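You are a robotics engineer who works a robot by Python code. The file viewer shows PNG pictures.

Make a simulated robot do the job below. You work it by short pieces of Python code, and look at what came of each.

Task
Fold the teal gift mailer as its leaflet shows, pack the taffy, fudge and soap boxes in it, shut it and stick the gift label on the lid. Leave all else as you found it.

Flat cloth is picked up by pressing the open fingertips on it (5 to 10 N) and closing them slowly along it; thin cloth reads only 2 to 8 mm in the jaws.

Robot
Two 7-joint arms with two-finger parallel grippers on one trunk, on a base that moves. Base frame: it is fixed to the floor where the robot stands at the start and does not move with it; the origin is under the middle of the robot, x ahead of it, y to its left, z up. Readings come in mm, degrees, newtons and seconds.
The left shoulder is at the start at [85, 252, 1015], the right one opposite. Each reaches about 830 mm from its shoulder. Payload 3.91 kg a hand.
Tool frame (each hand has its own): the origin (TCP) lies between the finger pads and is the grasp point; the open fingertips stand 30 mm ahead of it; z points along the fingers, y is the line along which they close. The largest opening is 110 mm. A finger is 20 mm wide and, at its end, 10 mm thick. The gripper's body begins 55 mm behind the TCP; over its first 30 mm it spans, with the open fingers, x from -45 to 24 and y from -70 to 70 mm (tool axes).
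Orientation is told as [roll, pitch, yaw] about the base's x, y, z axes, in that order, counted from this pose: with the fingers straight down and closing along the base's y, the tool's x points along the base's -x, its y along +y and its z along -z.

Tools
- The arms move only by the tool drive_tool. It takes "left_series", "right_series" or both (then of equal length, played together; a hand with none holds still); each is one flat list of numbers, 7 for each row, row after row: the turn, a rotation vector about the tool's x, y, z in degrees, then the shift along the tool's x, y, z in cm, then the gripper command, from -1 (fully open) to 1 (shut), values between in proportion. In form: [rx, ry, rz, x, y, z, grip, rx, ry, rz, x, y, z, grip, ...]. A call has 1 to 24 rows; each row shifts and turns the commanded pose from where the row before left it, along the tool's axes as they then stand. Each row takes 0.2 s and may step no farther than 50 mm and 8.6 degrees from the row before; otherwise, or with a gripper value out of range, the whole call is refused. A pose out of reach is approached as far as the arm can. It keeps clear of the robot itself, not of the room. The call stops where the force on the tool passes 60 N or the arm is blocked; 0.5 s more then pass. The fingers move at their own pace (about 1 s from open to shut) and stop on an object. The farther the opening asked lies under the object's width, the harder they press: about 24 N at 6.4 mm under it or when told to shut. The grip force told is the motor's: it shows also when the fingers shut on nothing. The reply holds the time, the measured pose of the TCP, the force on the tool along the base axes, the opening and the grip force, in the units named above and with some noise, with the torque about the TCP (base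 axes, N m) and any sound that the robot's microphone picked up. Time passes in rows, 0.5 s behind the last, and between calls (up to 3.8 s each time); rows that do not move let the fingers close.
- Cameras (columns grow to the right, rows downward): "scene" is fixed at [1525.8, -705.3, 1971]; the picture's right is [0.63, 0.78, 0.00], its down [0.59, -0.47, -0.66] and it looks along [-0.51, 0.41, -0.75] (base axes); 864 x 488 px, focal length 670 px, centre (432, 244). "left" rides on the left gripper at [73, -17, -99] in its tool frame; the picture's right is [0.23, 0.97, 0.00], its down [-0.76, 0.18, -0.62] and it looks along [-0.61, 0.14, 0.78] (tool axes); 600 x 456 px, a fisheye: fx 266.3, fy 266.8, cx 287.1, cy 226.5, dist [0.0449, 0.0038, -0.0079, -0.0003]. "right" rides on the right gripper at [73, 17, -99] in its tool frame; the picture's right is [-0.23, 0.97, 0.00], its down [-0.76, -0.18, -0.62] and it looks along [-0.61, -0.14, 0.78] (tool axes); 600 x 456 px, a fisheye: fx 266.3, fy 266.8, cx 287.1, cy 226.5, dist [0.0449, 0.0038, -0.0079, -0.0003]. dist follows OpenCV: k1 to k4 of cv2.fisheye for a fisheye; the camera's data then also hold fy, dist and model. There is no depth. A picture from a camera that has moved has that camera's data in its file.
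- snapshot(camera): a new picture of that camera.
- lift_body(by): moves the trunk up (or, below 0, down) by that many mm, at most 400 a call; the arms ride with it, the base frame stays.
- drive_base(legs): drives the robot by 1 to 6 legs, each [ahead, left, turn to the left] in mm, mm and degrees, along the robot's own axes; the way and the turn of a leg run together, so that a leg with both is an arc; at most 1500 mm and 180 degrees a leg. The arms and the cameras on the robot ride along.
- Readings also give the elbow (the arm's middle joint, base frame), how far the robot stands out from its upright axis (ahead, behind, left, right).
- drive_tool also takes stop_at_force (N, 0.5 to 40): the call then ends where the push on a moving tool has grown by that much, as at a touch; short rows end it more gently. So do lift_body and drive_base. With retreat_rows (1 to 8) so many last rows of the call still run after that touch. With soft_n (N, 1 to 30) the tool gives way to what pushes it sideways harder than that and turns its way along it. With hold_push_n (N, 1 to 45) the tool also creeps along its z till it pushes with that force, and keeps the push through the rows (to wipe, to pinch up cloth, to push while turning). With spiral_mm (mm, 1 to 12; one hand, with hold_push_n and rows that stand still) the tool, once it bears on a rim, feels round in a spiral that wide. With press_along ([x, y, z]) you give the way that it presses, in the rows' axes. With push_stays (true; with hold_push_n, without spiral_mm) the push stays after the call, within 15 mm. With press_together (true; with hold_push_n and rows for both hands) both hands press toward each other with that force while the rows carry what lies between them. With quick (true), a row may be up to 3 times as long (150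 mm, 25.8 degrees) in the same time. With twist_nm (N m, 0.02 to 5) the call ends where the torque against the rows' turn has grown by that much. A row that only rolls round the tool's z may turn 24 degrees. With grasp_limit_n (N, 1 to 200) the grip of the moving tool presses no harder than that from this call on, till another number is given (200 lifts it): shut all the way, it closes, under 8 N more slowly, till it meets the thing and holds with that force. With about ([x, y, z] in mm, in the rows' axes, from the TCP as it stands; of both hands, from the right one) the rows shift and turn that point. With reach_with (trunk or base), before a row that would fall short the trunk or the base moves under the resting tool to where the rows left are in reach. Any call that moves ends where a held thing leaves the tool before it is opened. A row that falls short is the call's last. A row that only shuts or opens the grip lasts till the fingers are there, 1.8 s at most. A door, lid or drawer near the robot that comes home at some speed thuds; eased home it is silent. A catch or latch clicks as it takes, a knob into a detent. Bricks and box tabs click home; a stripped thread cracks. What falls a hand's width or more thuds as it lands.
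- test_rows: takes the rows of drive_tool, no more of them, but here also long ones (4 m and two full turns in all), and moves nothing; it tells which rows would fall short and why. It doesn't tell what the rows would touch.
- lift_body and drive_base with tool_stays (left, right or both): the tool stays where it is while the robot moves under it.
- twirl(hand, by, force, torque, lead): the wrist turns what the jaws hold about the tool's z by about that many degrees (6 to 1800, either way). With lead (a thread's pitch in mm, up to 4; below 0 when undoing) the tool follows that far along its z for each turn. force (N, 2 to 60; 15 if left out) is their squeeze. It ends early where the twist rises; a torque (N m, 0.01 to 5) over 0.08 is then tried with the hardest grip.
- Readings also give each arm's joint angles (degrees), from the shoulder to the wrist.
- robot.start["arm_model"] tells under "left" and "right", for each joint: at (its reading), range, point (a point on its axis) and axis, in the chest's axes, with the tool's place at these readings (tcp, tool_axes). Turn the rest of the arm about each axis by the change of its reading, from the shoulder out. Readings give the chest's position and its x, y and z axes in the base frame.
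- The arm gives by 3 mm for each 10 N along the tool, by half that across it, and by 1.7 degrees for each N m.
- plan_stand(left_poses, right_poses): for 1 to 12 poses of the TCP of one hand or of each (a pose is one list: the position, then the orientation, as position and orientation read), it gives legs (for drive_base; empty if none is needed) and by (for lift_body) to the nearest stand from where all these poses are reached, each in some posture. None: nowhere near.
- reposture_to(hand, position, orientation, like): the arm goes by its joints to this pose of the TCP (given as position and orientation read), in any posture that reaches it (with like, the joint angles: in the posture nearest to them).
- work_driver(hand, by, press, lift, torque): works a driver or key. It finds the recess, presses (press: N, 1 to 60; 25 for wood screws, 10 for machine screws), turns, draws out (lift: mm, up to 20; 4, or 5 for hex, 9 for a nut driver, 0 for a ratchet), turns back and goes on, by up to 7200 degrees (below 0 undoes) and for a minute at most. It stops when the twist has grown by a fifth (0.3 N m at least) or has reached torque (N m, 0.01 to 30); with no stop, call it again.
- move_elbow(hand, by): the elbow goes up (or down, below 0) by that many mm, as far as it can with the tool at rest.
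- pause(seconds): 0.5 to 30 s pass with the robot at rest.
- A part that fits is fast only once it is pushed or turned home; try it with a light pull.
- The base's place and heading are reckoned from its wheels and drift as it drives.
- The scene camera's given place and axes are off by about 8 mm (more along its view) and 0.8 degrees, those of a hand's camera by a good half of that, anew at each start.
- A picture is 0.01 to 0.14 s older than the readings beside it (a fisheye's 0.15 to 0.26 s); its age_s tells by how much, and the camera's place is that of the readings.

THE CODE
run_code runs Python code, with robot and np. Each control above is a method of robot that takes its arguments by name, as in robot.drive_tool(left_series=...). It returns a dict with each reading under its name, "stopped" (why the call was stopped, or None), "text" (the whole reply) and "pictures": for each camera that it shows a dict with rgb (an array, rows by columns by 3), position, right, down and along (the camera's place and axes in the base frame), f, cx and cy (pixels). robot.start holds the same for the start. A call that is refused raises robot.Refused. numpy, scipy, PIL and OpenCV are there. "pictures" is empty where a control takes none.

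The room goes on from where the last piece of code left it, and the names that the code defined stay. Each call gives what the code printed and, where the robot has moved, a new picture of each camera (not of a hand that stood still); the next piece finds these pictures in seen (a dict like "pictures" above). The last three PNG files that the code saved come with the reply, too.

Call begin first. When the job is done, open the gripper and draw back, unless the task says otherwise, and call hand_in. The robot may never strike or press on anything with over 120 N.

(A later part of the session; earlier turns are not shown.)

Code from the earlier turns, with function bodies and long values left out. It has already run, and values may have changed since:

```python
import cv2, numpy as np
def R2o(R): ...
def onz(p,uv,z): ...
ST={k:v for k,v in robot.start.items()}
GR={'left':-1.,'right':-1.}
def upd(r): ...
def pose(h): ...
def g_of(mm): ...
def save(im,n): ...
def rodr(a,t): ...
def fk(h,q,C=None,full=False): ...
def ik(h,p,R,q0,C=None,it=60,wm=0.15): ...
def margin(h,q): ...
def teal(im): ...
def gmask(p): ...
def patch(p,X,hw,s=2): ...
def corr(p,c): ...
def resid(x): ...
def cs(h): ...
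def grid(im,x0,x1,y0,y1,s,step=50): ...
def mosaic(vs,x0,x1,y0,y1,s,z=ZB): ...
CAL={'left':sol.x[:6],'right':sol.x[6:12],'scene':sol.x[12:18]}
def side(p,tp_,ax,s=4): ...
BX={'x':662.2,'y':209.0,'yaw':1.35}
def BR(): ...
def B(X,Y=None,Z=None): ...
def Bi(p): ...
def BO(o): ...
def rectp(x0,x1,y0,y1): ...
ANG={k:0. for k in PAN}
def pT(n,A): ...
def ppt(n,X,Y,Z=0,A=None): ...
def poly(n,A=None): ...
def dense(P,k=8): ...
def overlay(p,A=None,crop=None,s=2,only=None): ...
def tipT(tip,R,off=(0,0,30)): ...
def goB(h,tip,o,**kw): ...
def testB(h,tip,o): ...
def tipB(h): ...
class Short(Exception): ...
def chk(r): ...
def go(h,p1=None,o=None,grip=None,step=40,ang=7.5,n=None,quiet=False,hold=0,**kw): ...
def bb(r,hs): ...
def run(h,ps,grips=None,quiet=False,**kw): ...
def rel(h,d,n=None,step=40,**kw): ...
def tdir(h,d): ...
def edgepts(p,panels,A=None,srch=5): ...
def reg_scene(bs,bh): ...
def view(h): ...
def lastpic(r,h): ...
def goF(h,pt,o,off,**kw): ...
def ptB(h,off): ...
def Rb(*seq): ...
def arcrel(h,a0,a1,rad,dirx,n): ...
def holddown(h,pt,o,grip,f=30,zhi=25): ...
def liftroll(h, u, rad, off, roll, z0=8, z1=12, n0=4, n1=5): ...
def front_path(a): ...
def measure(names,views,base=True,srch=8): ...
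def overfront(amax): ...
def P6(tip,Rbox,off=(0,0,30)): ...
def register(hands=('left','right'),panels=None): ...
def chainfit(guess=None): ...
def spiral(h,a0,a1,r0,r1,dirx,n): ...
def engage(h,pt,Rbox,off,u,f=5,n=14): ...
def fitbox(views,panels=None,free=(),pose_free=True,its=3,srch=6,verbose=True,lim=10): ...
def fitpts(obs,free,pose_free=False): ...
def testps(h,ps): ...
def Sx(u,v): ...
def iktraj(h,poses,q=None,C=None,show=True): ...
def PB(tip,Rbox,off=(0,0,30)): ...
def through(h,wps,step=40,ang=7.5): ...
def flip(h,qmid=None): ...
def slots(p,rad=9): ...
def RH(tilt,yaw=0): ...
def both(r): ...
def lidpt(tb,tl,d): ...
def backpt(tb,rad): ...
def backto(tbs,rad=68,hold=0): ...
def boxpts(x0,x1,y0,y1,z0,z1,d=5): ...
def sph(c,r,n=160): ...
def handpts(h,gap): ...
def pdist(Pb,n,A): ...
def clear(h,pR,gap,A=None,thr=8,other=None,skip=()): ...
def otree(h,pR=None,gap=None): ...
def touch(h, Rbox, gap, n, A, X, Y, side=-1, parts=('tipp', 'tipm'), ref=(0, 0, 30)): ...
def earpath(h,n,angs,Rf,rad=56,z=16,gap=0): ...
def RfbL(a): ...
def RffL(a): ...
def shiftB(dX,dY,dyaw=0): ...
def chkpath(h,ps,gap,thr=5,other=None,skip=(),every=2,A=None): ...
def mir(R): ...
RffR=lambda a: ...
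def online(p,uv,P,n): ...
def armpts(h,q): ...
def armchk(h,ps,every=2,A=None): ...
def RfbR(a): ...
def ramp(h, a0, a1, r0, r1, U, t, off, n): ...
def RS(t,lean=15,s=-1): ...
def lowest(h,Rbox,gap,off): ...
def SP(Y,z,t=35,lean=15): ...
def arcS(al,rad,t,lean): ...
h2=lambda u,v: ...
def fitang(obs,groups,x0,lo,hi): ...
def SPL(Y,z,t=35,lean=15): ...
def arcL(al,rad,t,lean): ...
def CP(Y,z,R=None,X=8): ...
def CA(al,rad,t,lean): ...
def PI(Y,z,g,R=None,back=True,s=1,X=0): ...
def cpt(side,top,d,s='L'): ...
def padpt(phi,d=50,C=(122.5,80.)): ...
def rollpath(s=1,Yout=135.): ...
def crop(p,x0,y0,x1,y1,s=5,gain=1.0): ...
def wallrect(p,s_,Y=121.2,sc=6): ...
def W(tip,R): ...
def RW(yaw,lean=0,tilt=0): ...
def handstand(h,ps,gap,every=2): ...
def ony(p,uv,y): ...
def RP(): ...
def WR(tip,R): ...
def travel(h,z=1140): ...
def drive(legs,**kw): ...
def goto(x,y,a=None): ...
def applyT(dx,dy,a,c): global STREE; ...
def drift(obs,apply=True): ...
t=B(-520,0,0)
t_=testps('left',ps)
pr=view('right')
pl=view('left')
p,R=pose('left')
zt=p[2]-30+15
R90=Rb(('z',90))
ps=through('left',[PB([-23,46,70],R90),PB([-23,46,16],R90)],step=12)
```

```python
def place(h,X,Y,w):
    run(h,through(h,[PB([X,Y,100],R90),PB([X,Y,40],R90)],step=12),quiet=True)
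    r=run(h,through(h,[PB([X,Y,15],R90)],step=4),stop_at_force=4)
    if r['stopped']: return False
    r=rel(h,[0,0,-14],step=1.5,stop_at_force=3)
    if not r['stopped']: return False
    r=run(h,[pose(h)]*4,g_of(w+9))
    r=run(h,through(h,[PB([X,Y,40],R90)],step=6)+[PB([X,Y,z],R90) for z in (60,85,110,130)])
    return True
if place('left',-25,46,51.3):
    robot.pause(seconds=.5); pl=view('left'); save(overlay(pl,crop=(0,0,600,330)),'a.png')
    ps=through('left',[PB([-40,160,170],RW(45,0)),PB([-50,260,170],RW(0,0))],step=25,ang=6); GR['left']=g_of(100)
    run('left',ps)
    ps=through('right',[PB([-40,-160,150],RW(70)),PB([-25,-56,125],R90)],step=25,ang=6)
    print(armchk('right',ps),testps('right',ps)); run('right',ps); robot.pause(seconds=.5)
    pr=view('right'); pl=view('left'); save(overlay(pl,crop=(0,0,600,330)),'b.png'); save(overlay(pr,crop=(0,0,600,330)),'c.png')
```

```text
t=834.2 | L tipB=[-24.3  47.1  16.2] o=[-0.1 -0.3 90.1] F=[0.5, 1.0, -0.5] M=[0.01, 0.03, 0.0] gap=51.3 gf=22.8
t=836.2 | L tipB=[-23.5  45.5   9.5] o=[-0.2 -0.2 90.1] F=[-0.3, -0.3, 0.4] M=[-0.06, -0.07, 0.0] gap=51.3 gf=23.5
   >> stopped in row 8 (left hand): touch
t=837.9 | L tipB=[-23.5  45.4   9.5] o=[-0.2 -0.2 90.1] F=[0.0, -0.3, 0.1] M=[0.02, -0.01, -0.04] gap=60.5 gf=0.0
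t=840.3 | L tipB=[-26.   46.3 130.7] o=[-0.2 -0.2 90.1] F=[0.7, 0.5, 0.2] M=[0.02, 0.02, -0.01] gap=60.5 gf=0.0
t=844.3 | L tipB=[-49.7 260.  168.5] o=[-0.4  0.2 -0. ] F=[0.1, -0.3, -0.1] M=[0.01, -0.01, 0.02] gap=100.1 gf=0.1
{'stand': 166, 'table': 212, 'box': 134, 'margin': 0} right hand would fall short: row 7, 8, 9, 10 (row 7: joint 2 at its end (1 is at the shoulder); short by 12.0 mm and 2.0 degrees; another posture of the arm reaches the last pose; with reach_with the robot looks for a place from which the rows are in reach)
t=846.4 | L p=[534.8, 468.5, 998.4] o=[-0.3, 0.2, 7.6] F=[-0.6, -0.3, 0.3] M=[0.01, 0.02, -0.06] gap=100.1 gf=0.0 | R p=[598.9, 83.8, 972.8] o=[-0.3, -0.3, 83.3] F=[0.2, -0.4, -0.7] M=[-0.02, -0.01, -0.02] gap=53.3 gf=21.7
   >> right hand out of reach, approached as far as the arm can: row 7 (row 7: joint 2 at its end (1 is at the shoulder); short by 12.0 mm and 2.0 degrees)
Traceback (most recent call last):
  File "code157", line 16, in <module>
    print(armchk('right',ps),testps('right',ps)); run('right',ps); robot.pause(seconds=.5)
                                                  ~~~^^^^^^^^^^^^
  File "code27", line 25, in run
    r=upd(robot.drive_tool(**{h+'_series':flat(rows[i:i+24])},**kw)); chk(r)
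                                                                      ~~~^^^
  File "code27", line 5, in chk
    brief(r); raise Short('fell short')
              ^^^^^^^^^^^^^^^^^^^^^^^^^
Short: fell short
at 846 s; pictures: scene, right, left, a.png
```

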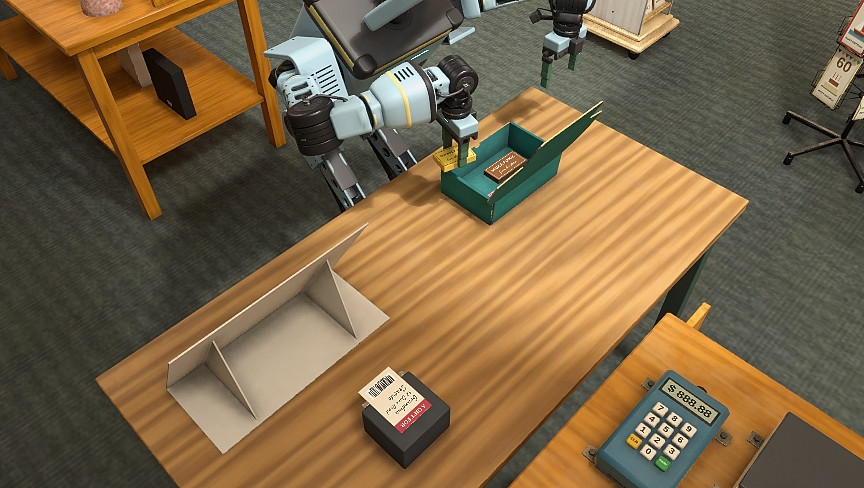

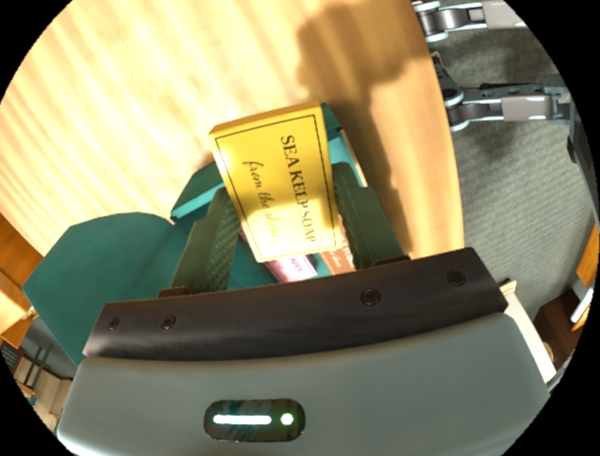

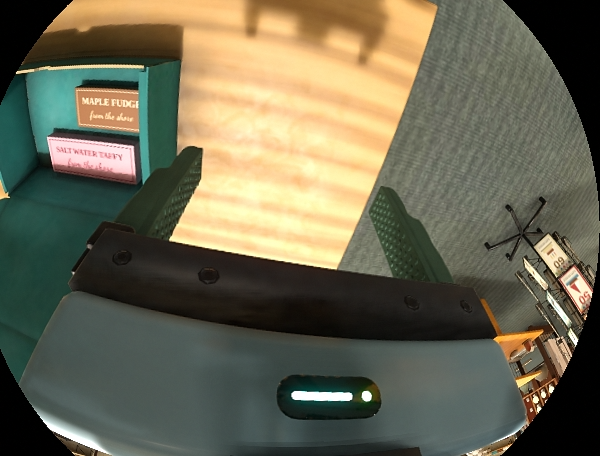

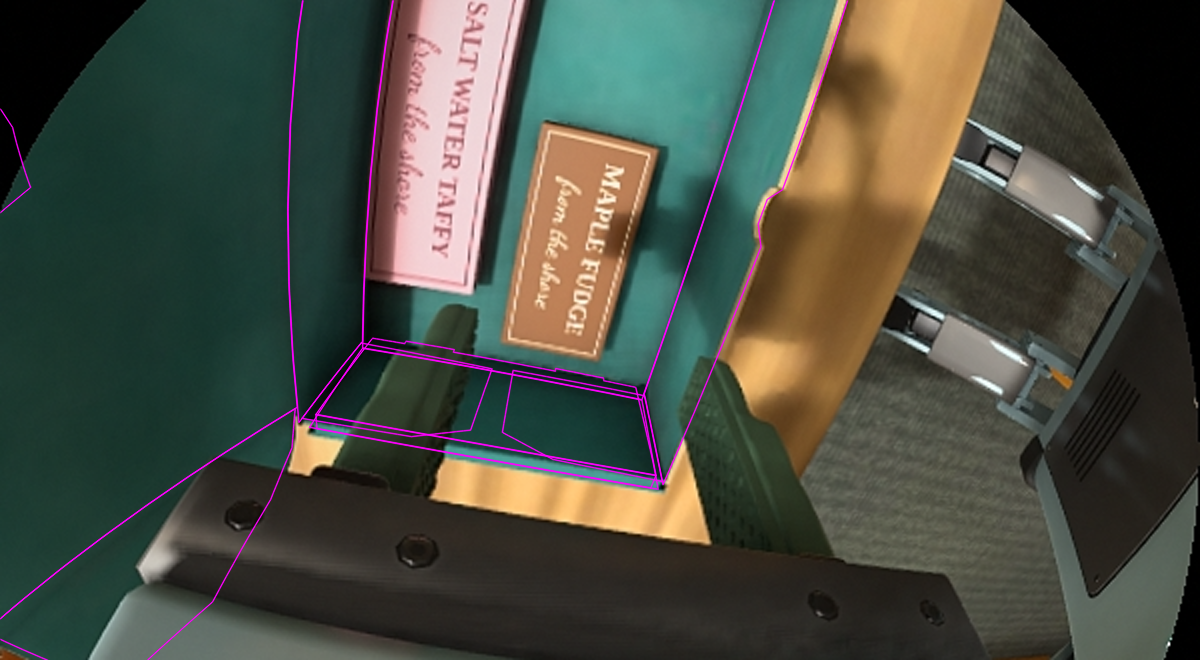

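```python
for tip in([340,-540,900],[330,-500,900],[320,-560,880]):
    p,R=WR(tip,RW(30,5))
    qa=ik('right',p,R,[0,105,50,110,100,-90,30],wm=0)[0]; qb=ik('right',p,R,[130,80,-85,110,100,-90,30],wm=0)[0]
    dev=max(np.linalg.norm(fk('right',qa+(qb-qa)*t)[0]-p) for t in np.linspace(0,1,21))
    print(p.round(),qa.round(),qb.round(),'dev',round(dev),handstand('right',[(p,R)],54))
```

```text
[ 518. -343.  930.] [  -3.   75.   66.  115.   92. -115.  -16.] [ 135.  104.  -80.  115.   98. -104.  -17.] dev 81 106
[ 502. -305.  930.] [  -2.   75.   66.  123.   96. -115.   -7.] [ 136.  104.  -80.  123.  100. -104.   -9.] dev 73 115
[ 501. -366.  910.] [  -7.   70.   70.  115.   89. -115.  -21.] [ 133.  108.  -82.  115.   97. -101.  -22.] dev 112 114
at 846 s; pictures: none, as the robot has not moved
```

```python
q0=np.array(ST['right_joint angles'])
qa=np.array([-10,90,52,120,100,-70,10.]); qb=np.array([125,90,-83,120,100,-70,10.])
print(fk('right',qa)[0].round(),fk('right',qb)[0].round(),fk('right',qa)[1][:,2].round(2))
def jchk(h,q0,q1,gap=54):
    ps=[fk(h,q0+(q1-q0)*t) for t in np.linspace(0,1,16)]
    return dict(stand=handstand(h,ps,gap,1),low=round(min(p[2] for p,R in ps)),box=chkpath(h,ps,gap,thr=40,every=1),path=[p.round().tolist() for p,R in ps[::5]])
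print(jchk('right',q0,qa)); print(jchk('right',qa,qb))
```

```text
[ 613. -186.  890.] [ 613. -186.  890.] [ 0.3  0.4 -0.9]
{'stand': 34, 'low': 890, 'box': {}, 'path': [[599.0, 85.0, 972.0], [637.0, -31.0, 963.0], [637.0, -130.0, 936.0], [613.0, -186.0, 890.0]]}
{'stand': 34, 'low': 890, 'box': {}, 'path': [[613.0, -186.0, 890.0], [613.0, -186.0, 890.0], [613.0, -186.0, 890.0], [613.0, -186.0, 890.0]]}
at 846 s; pictures: none, as the robot has not moved
```

```python
qa=np.array([20,90,55,125,100,-70,10.]); qb=np.array([135,90,-60,125,100,-70,10.])
pa,Ra=fk('right',qa); print(pa.round(),Ra[:,2].round(2)); print(jchk('right',q0,qa))
if handstand('right',[(pa,Ra)],54)>120:
    r=upd(robot.reposture_to(hand='right',position=pa.tolist(),orientation=R2o(Ra).tolist(),like=qa.tolist())); print(r['right_joint angles'],r['right_position'],r['stopped'])
    r=upd(robot.reposture_to(hand='right',position=pa.tolist(),orientation=R2o(Ra).tolist(),like=qb.tolist())); print(r['right_joint angles'],r['right_position'],r['stopped'],r['right_finger_gap'])
    ps=through('right',[PB([-50,-220,190],RW(60,15)),PB([-25,-56,125],R90)],step=25,ang=6)
    print(armchk('right',ps),testps('right',ps))
```

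```text
[ 606. -159. 1102.] [ 0.7  0.4 -0.6]
{'stand': 126, 'low': 972, 'box': {}, 'path': [[599.0, 85.0, 972.0], [632.0, -24.0, 1038.0], [626.0, -114.0, 1082.0], [606.0, -159.0, 1102.0]]}
[67.2, 114.8, -7.5, 125.2, 117.1, -44.5, 0.3] [606.4, -158.4, 1102.7] None
[67.6, 113.2, -7.2, 125.3, 115.4, -45.9, 1.4] [606.8, -158.8, 1102.3] None 53.3
{'stand': 164, 'table': 211, 'box': 134, 'margin': 0} right hand would fall short: row 15, 16, 17 (row 15: joint 2 at its end (1 is at the shoulder); short by 15.0 mm and 3.0 degrees; another posture of the arm reaches the last pose; with reach_with the robot looks for a place from which the rows are in reach)
at 852 s; pictures: scene, right
```

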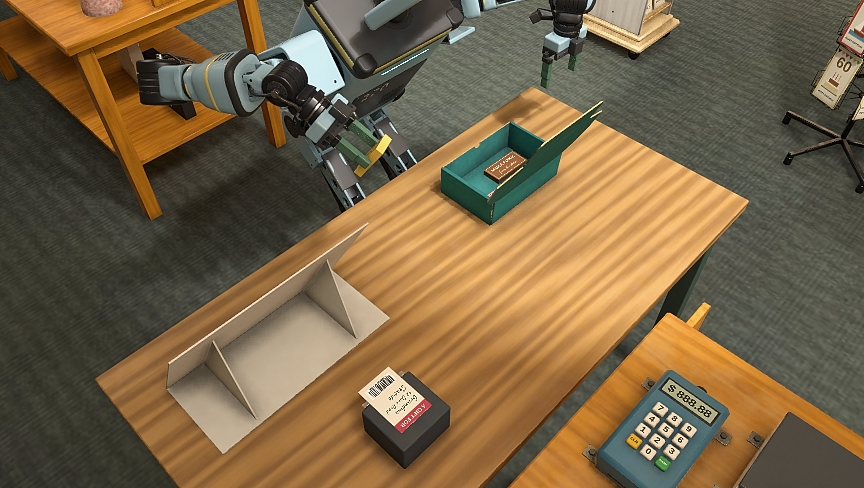

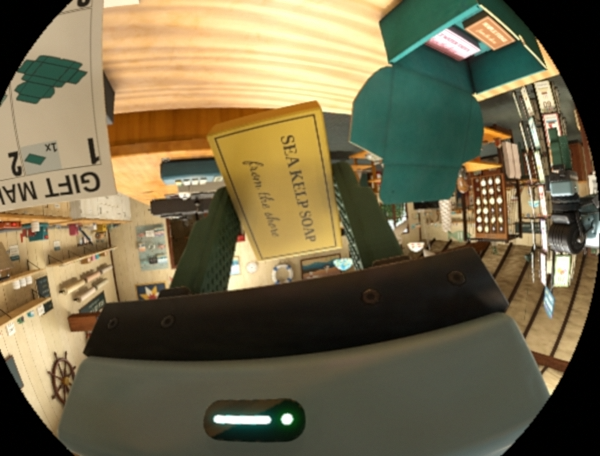

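```python
q0=np.array(ST['right_joint angles'])
p,R=PB([-60,-170,170],RW(60,10))
qb,e,a=ik('right',p,R,[131,40,-90,110,95,-90,10]); print(qb.round(),e,a); c=jchk('right',q0,qb); print(c)
if c['stand']>100 and c['low']>950 and not c['box']:
    r=upd(robot.reposture_to(hand='right',position=p.tolist(),orientation=R2o(R).tolist(),like=qb.tolist())); print(r['right_joint angles'],r['right_position'],r['stopped'],r['right_finger_gap'])
    ps=through('right',[PB([-25,-56,125],R90)],step=25,ang=6); t_=testps('right',ps+[PB([-25,-56,8],R90)])
    print(armchk('right',ps),t_)
    if 'every row' in t_:
        run('right',ps); robot.pause(seconds=.5)
        pr=view('right'); pl=view('left'); save(overlay(pl,crop=(0,0,600,330)),'b.png'); save(overlay(pr,crop=(0,0,600,330)),'c.png')
```

```text
[139.  46. -77. 115. 107. -97.  14.] 1.1718571004216928e-13 4.704943284791363e-14
{'stand': 112, 'low': 997, 'box': {}, 'path': [[606.0, -160.0, 1101.0], [611.0, -140.0, 1035.0], [604.0, -41.0, 1001.0], [578.0, 36.0, 1000.0]]}
[137.9, 45.8, -74.3, 115.3, 106.9, -98.5, 14.6] [576.1, 35.8, 999.5] None 53.3
{'stand': 145, 'table': 195, 'box': 152, 'margin': 18} every row is in reach
t=857.3 | R tipB=[-23.9 -55.2 125.6] o=[ 0.1  0.2 90.3] F=[0.3, -0.2, -0.6] M=[0.0, 0.01, 0.0] gap=53.3 gf=22.8
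at 858 s; pictures: scene, right, b.png, c.png
```

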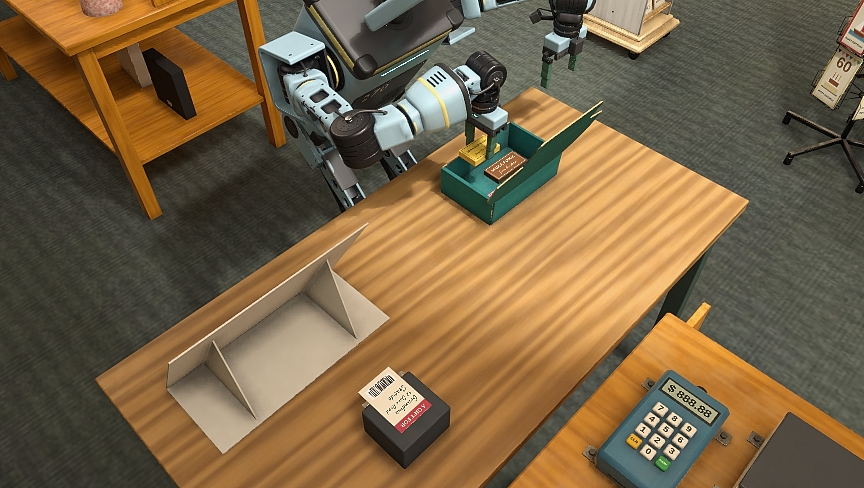

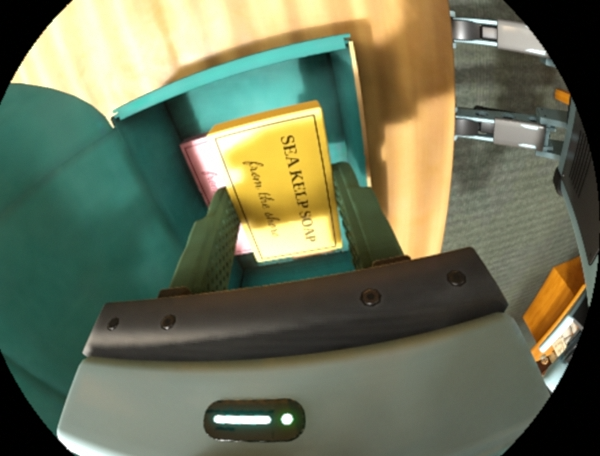

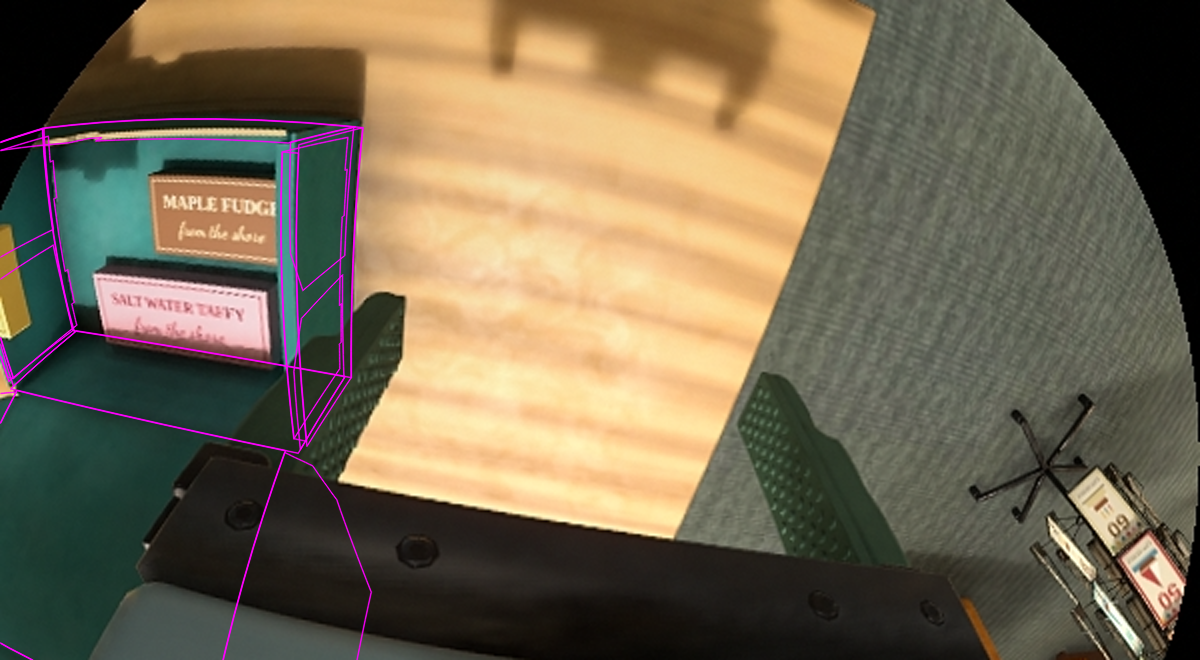

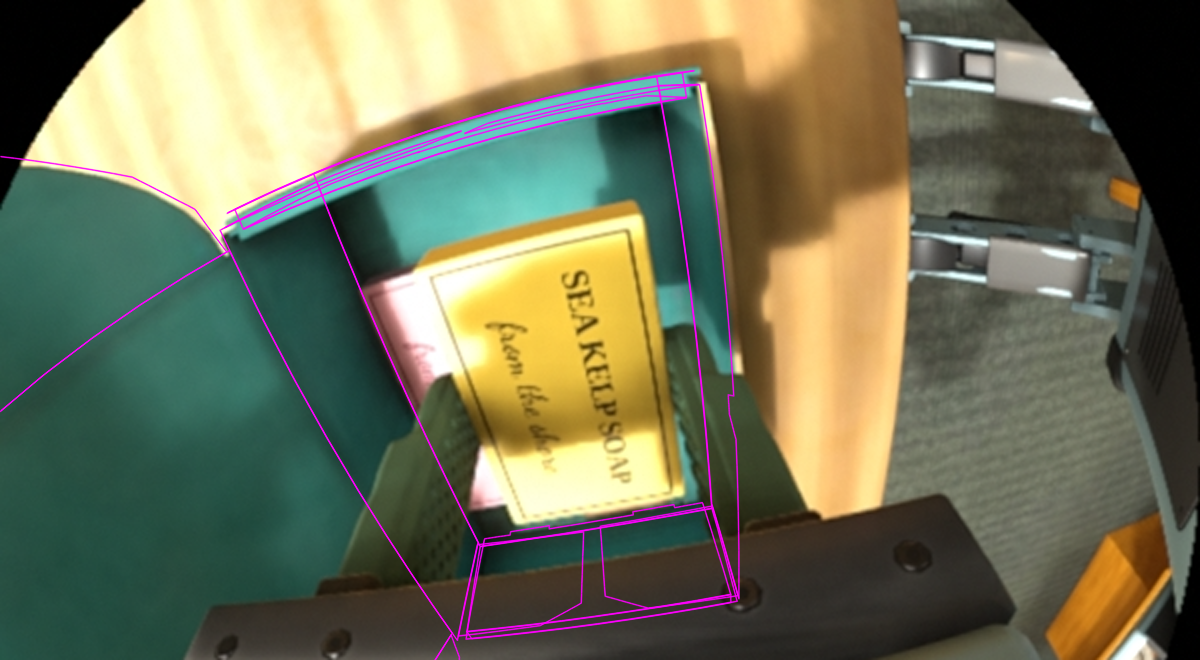

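```python
if place('right',-26,-55,53.3):
    GR['right']=g_of(110)
    run('right',through('right',[PB([-40,-130,150],RW(45,0)),PB([-30,-150,150],RW(0,0))],step=25,ang=6))
    GR['left']=g_of(110)
    run('left',through('left',[PB([-30,150,150],RW(0,0))],step=25,ang=6))
    robot.pause(seconds=.6); pr=view('right'); pl=view('left'); s=view('scene')
    save(overlay(pl,crop=(0,0,600,330)),'b.png'); save(overlay(pr,crop=(0,0,600,330)),'c.png'); save(overlay(s,crop=(370,20,720,320),s=3),'a.png')
```

```text
t=861.8 | R tipB=[-25.5 -54.9  16.3] o=[ 0.1  0.  89.7] F=[-0.3, 0.3, -0.5] M=[0.02, 0.01, 0.01] gap=53.3 gf=22.2
t=863.6 | R tipB=[-25.9 -56.1   7.9] o=[ 0.   0.  89.7] F=[-0.2, -0.3, 0.0] M=[0.07, 0.02, -0.01] gap=53.3 gf=22.2
   >> stopped in row 7 (right hand): touch
t=864.8 | R tipB=[-25.8 -56.1   7.9] o=[ 0.   0.  89.7] F=[0.0, 0.0, -0.6] M=[-0.01, -0.01, 0.02] gap=62.2 gf=0.0
t=867.3 | R tipB=[-24.2 -54.8 129.8] o=[ 0.1  0.  90.1] F=[0.0, 0.2, 0.4] M=[-0.02, 0.03, 0.0] gap=62.2 gf=0.0
t=870.8 | R tipB=[ -31.3 -151.7  149.1] o=[ 0.2 -0.1  0.1] F=[0.0, 0.4, -0.1] M=[0.02, -0.02, 0.0] gap=110.3 gf=0.1
t=872.2 | L tipB=[-31.6 150.3 148.2] o=[ 0.1  0.  -0.2] F=[0.2, 0.0, 0.2] M=[0.01, 0.0, 0.03] gap=110.1 gf=0.1
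at 873 s; pictures: scene, right, left, b.png, c.png, a.png
```

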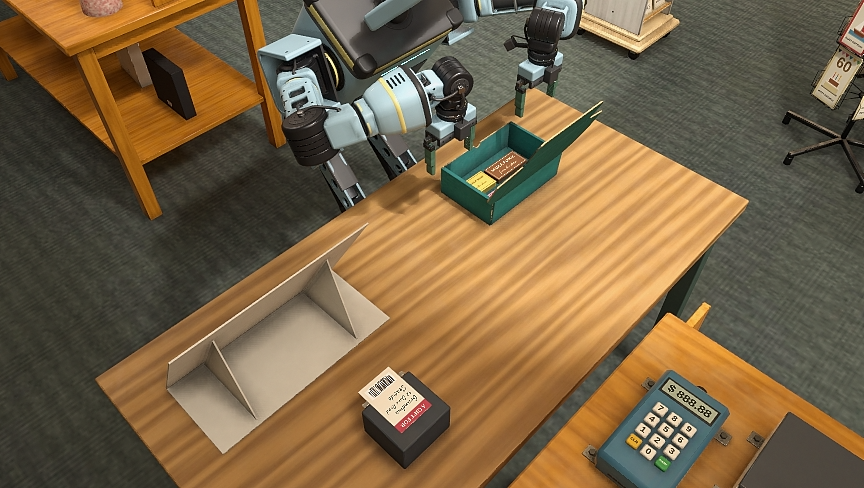

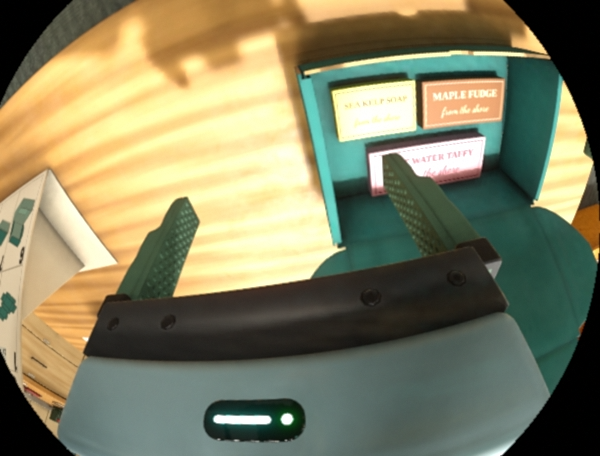

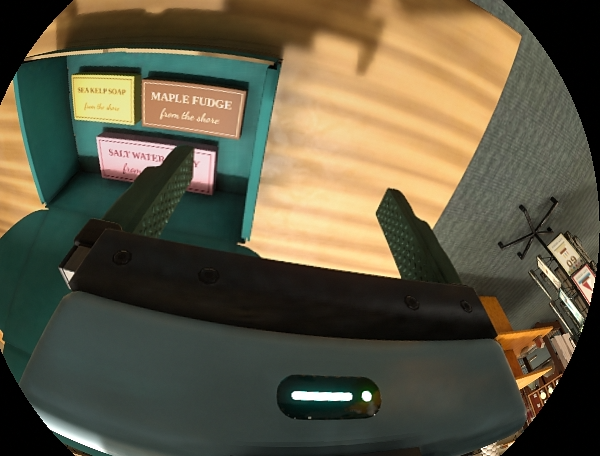

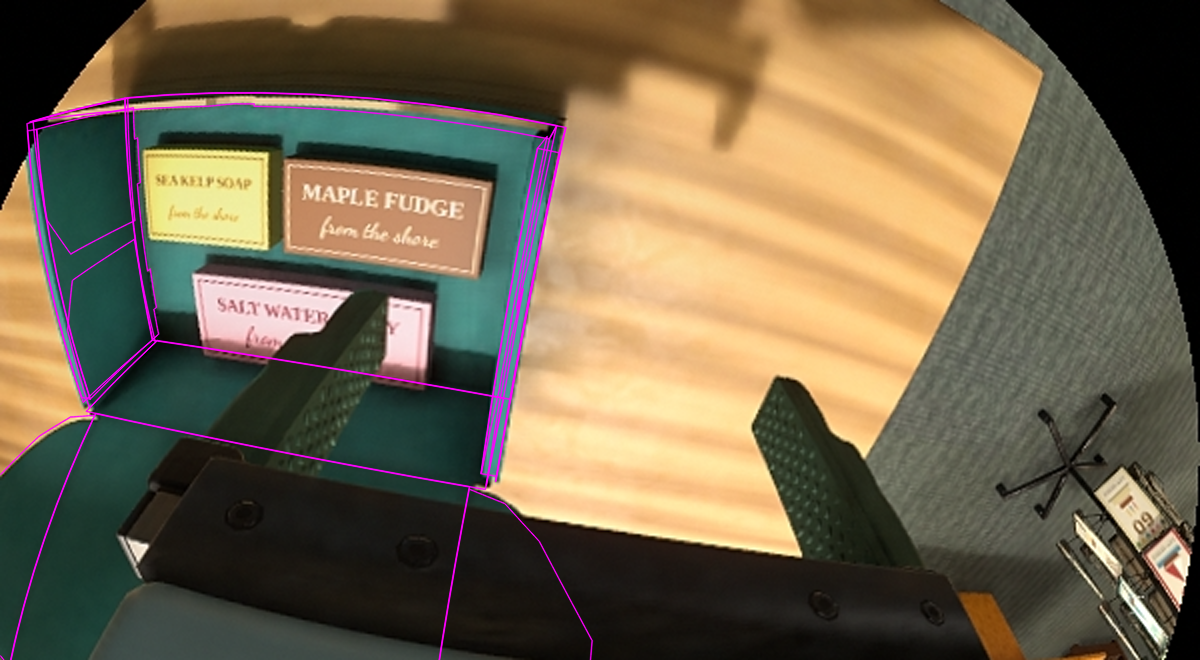

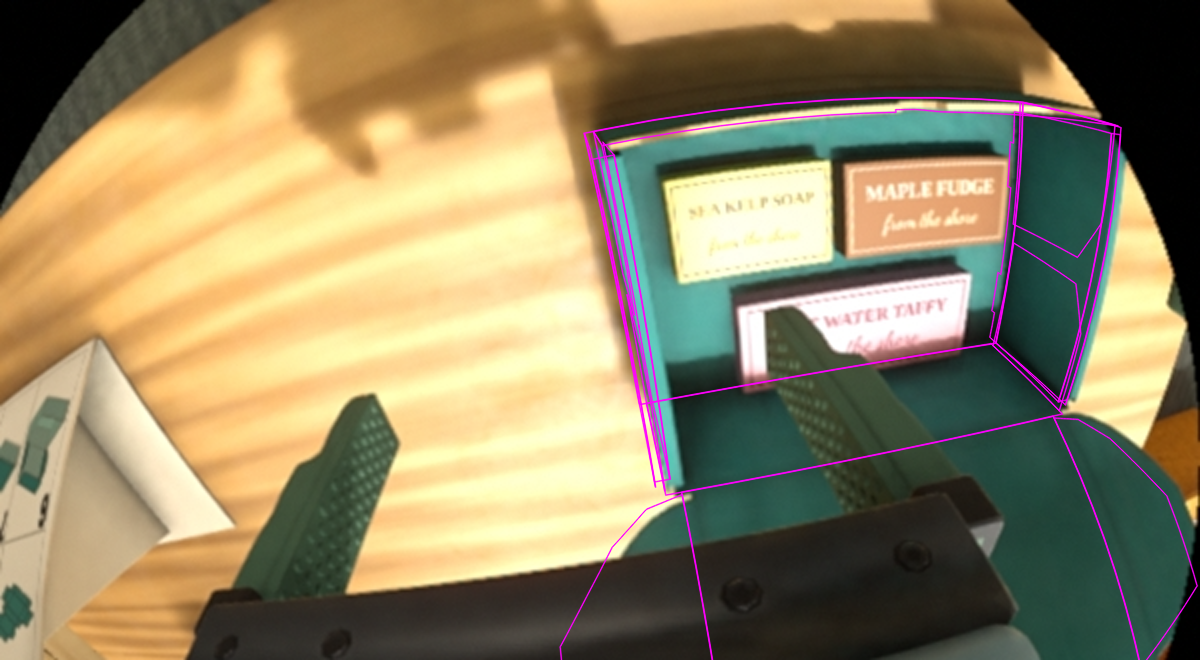

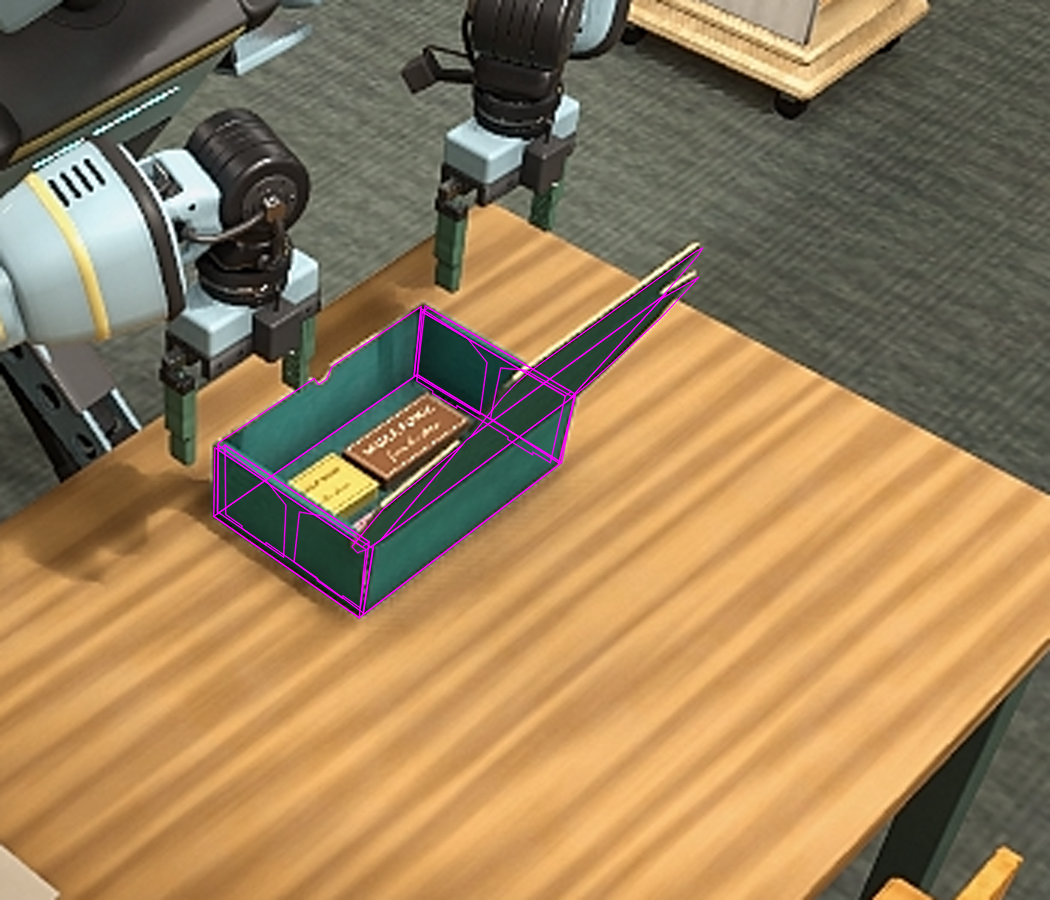

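```python
b0=dict(BX)
def inB0(): 
    d=rodr([0,0,1],np.radians(-b0['yaw']))@[BX['x']-b0['x'],BX['y']-b0['y'],0]; return np.round([d[0],d[1],BX['yaw']-b0['yaw']],1)
for k in range(2):
    upd(robot.pause(seconds=.6)); print(ST['left_position'],ST['right_position'],ST['robot x, y, heading'])
    for h in('left','right'):
        v=view(h); fitbox([v],srch=8,verbose=False); print(h,inB0(),v['position'].round(1)); BX.update(b0)
print(CAL)
```

```text
[566.1, 362.1, 978.6] [605.6, 62.7, 979.1] [103.0, 141.3, 8.6]
left [-0.5  0.3  0.9] [ 497.6  334.1 1081.5]
right [-1.5  2.9  1.6] [ 530.4   71.3 1080.6]
[566.1, 362.1, 978.6] [605.6, 62.7, 979.0] [103.0, 141.3, 8.6]
left [-0.5  0.3  0.9] [ 497.6  334.1 1081.5]
right [-1.4  2.8  1.5] [ 530.4   71.3 1080.6]
{'left': array([-1.7,  2.6, -1.5,  0. , -0.2,  0.1]), 'right': array([ 1.9,  0.3, -0.2,  0.3,  0.4,  0.1]), 'scene': array([ -6.6,  -2. , -10.3,   0.4,  -0.1,  -0.3])}
at 874 s; pictures: scene
```

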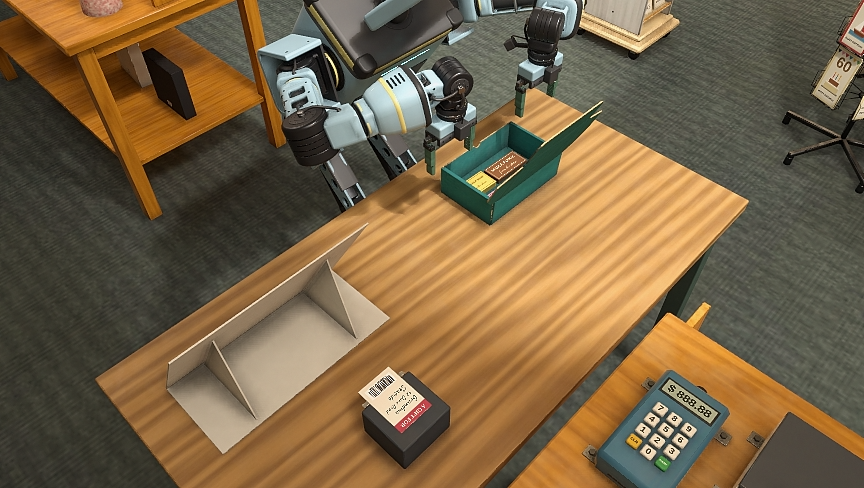

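```python
v=BR()@[-1,1.6,0]; applyT(v[0],v[1],1.2,[BX['x'],BX['y']]); BX['yaw']=float(BX['yaw']); print(BX)
print('hinge',ppt('lid',163.2,0),'theta',180-ANG['back']-ANG['lid'])
def hinge(): return ppt('lid',163.2,0)
def setlid(th): ANG['lid']=180-ANG['back']-th
def lidax(th): t=np.radians(th); return np.array([-np.cos(t),0,np.sin(t)]),np.array([-np.sin(t),0,-np.cos(t)])
def WP(sd,th,ga,lam=10,s=105,w=55,dn=0):
    es,ew=lidax(th); ey=np.array([0,sd*1.,0]); g=np.radians(ga); l=np.radians(lam)
    u=np.cos(g)*ey+np.sin(g)*ew; n=np.cos(g)*ew-np.sin(g)*ey
    P=hinge()+s*es+117.7*ey+w*u+dn*n
    z=-(np.cos(l)*es+np.sin(l)*u); x=np.cos(l)*u-np.sin(l)*es
    return PB(P,np.c_[x,np.cross(z,x),z])
def PL(p,R): return [float(v) for v in np.r_[p,R2o(R)]]
keys=[(100,0,10,150),(100,0,10,105),(90,0,10,105),(90,50,10,105),(90,98,10,105),(70,98,10,105),(52,95,10,105),(52,95,10,150)]
print(robot.plan_stand(left_poses=[PL(*WP(1,*k)) for k in keys],right_poses=[PL(*WP(-1,*k)) for k in keys])['text'])
q=np.array([137,45,-80,105,100,-95,-10.])
for k in keys:
    q,e,a=ik('right',*WP(-1,*k),q); print(k,q.round(),round(e),round(a),round(margin('right',q)))
print(ST['trunk travel left (down, up)'])
```

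```text
{'x': 615.9809032476866, 'y': 218.48965061468124, 'yaw': 8.620144148115834}
hinge [85.7  0.  81.7] theta 114.47143878973515
legs: [[75.0, 0.0, 0.0]]
by: 200.0
(100, 0, 10, 150) [ 145.   13.  -87.   35.  110. -115.  -60.] 0 0 0
(100, 0, 10, 105) [ 141.   20.  -88.   49.  111. -109.  -54.] 0 0 6
(90, 0, 10, 105) [ 140.   30.  -83.   71.  106. -101.  -44.] 0 0 14
(90, 50, 10, 105) [141.  34. -82.  91. 101. -98.  19.] 0 0 17
(90, 98, 10, 105) [145.  26. -86.  91.  99. -99.  74.] 0 0 16
(70, 98, 10, 105) [142.  33. -84. 118.  80. -95.  92.] 0 0 20
(52, 95, 10, 105) [137.  34. -90. 136.  56. -98. 105.] 0 0 8
(52, 95, 10, 150) [ 144.   34.  -87.  139.   65. -100.  107.] 0 0 5
[-280.0, 234.0]
at 874 s; pictures: scene
```

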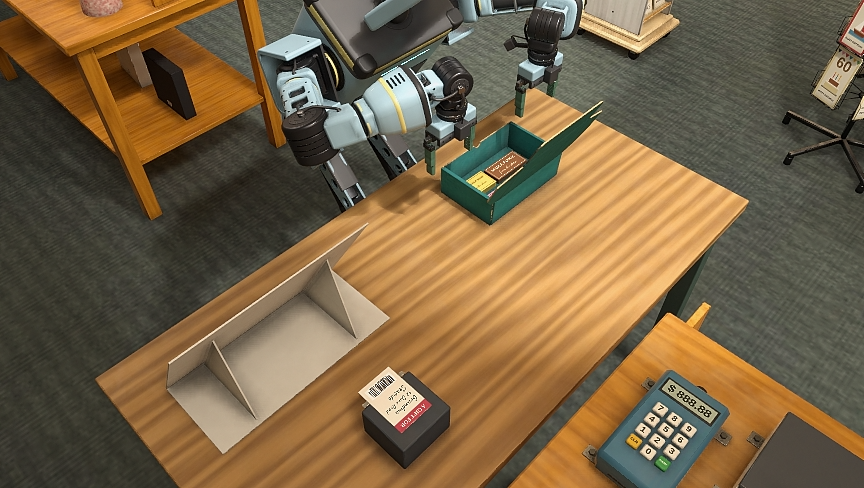

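```python
ps=through('left',[PB([-70,420,190],RW(0,25))],step=28); print(testps('left',ps)); run('left',ps)
q=np.array(ST['left_joint angles']); qa=q.copy(); qa[5]=30; qb=qa.copy(); qb[5]=-30; qb[4]=qa[4]+180; qb[6]=qa[6]+180
print(q,qa,qb); print(jchk('left',q,qa,110)); print(jchk('left',qa,qb,110))
```

```text
every row is in reach
t=876.4 | L tipB=[-69.2 420.1 192.2] o=[ -0.2 -24.9   0.1] F=[0.1, 0.1, -0.9] M=[-0.02, -0.02, -0.03] gap=110.1 gf=0.0
[ 146.4   85.   -78.4  121.5  -85.8   97.1 -143.2] [ 146.4   85.   -78.4  121.5  -85.8   30.  -143.2] [146.4  85.  -78.4 121.5  94.2 -30.   36.8]
{'stand': 748, 'low': 1019, 'box': {}, 'path': [[472.0, 622.0, 1019.0], [524.0, 586.0, 1057.0], [557.0, 554.0, 1114.0], [565.0, 530.0, 1184.0]]}
{'stand': 731, 'low': 1184, 'box': {}, 'path': [[565.0, 530.0, 1184.0], [529.0, 494.0, 1254.0], [553.0, 544.0, 1268.0], [565.0, 530.0, 1184.0]]}
at 876 s; pictures: scene, left
```

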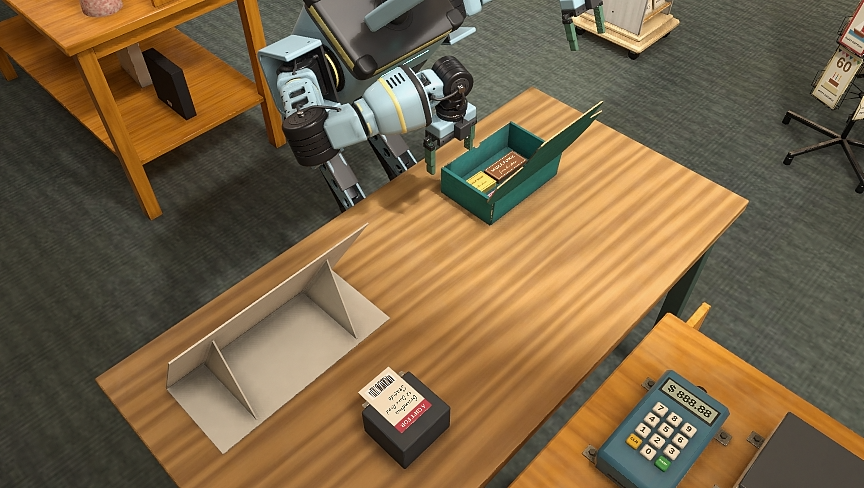

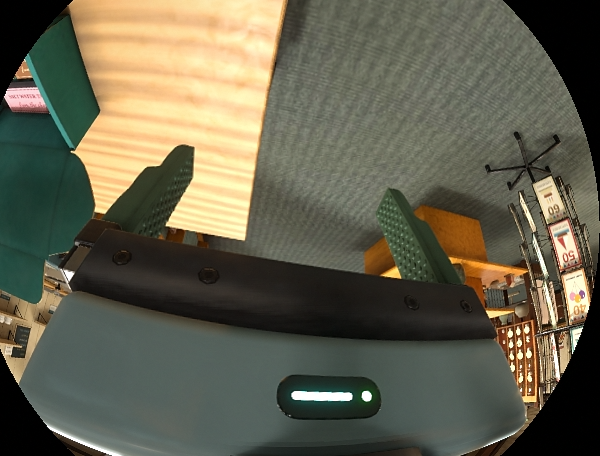

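```python
flip('left')
def mirq(q): q=np.array(q,float); return q
pre={h:WP(sd,90,0,10,s=94,w=125,dn=-25) for h,sd in(('left',1),('right',-1))}
qb,e,a=ik('left',*pre['left'],[140,35,-83,80,100,-100,-44]); print(qb.round(),e,a)
c=jchk('left',np.array(ST['left_joint angles']),qb,50); print(c)
GR['right']=g_of(50)
psr=through('right',[PB([0,-230,170],RW(45,0)),pre['right']],step=25,ang=6)
print(handstand('right',psr,50),armchk('right',psr),chkpath('right',psr,50,thr=20),testps('right',psr))
```

```text
via [ 564.7  529.9 1183.8] [ 146.4   85.   -78.4  121.5  -85.8   30.  -143.2] [146.4  85.  -78.4 121.5  94.2 -30.   36.8] lowest 1183.7500259121584
[136.2, 85.2, -68.8, 121.9, 93.5, -29.9, 37.0] [565.0, 530.5, 1182.3]
[ 139.   34.  -84.   65.  104. -102.  -56.] 3.639754730461873e-13 3.8242114451333736e-14
{'stand': 700, 'low': 1005, 'box': {}, 'path': [[565.0, 529.0, 1184.0], [652.0, 536.0, 1112.0], [691.0, 515.0, 1043.0], [688.0, 480.0, 1005.0]]}
123 {'stand': 122, 'table': 202, 'box': 153, 'margin': 12} {} every row is in reach
at 884 s; pictures: scene, left
```

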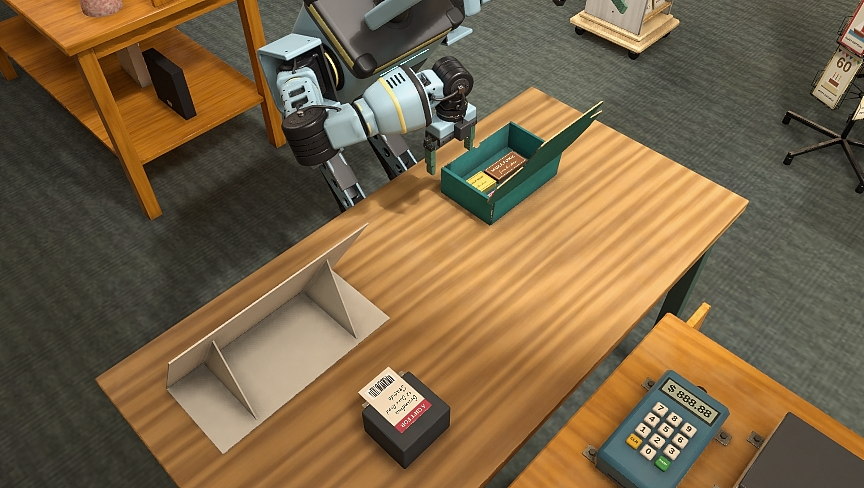

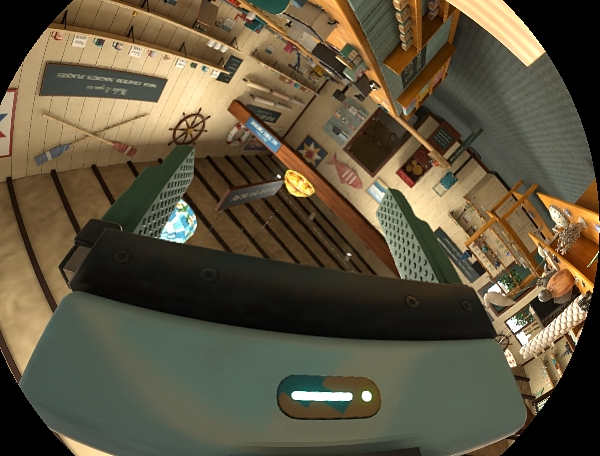

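```python
p,R=pre['left']
r=upd(robot.reposture_to(hand='left',position=p.tolist(),orientation=R2o(R).tolist(),like=qb.tolist())); print(r['left_joint angles'],r['stopped'])
go('left',p,R,grip=50,hold=2)
psr=through('right',[PB([0,-230,170],RW(45,0)),pre['right']],step=25,ang=6); run('right',psr)
upd(robot.pause(seconds=.6)); pl=view('left'); pr=view('right'); s=view('scene')
save(overlay(pl,crop=(0,0,600,330)),'b.png'); save(overlay(pr,crop=(0,0,600,330)),'c.png')
```

```text
[139.3, 34.0, -84.6, 64.7, 104.2, -101.9, -55.7] None
t=887.5 | L tipB=[111.8 243.6 175.4] o=[  0.  -10.1 -90.1] F=[0.2, 0.2, -0.1] M=[0.03, 0.01, -0.01] gap=49.8 gf=0.1
t=891.2 | R tipB=[ 110.4 -242.2  176.6] o=[ 0.1 -9.9 90.4] F=[-0.3, 0.3, -0.2] M=[-0.02, -0.01, 0.01] gap=50.5 gf=0.0
at 892 s; pictures: scene, right, left, b.png, c.png
```

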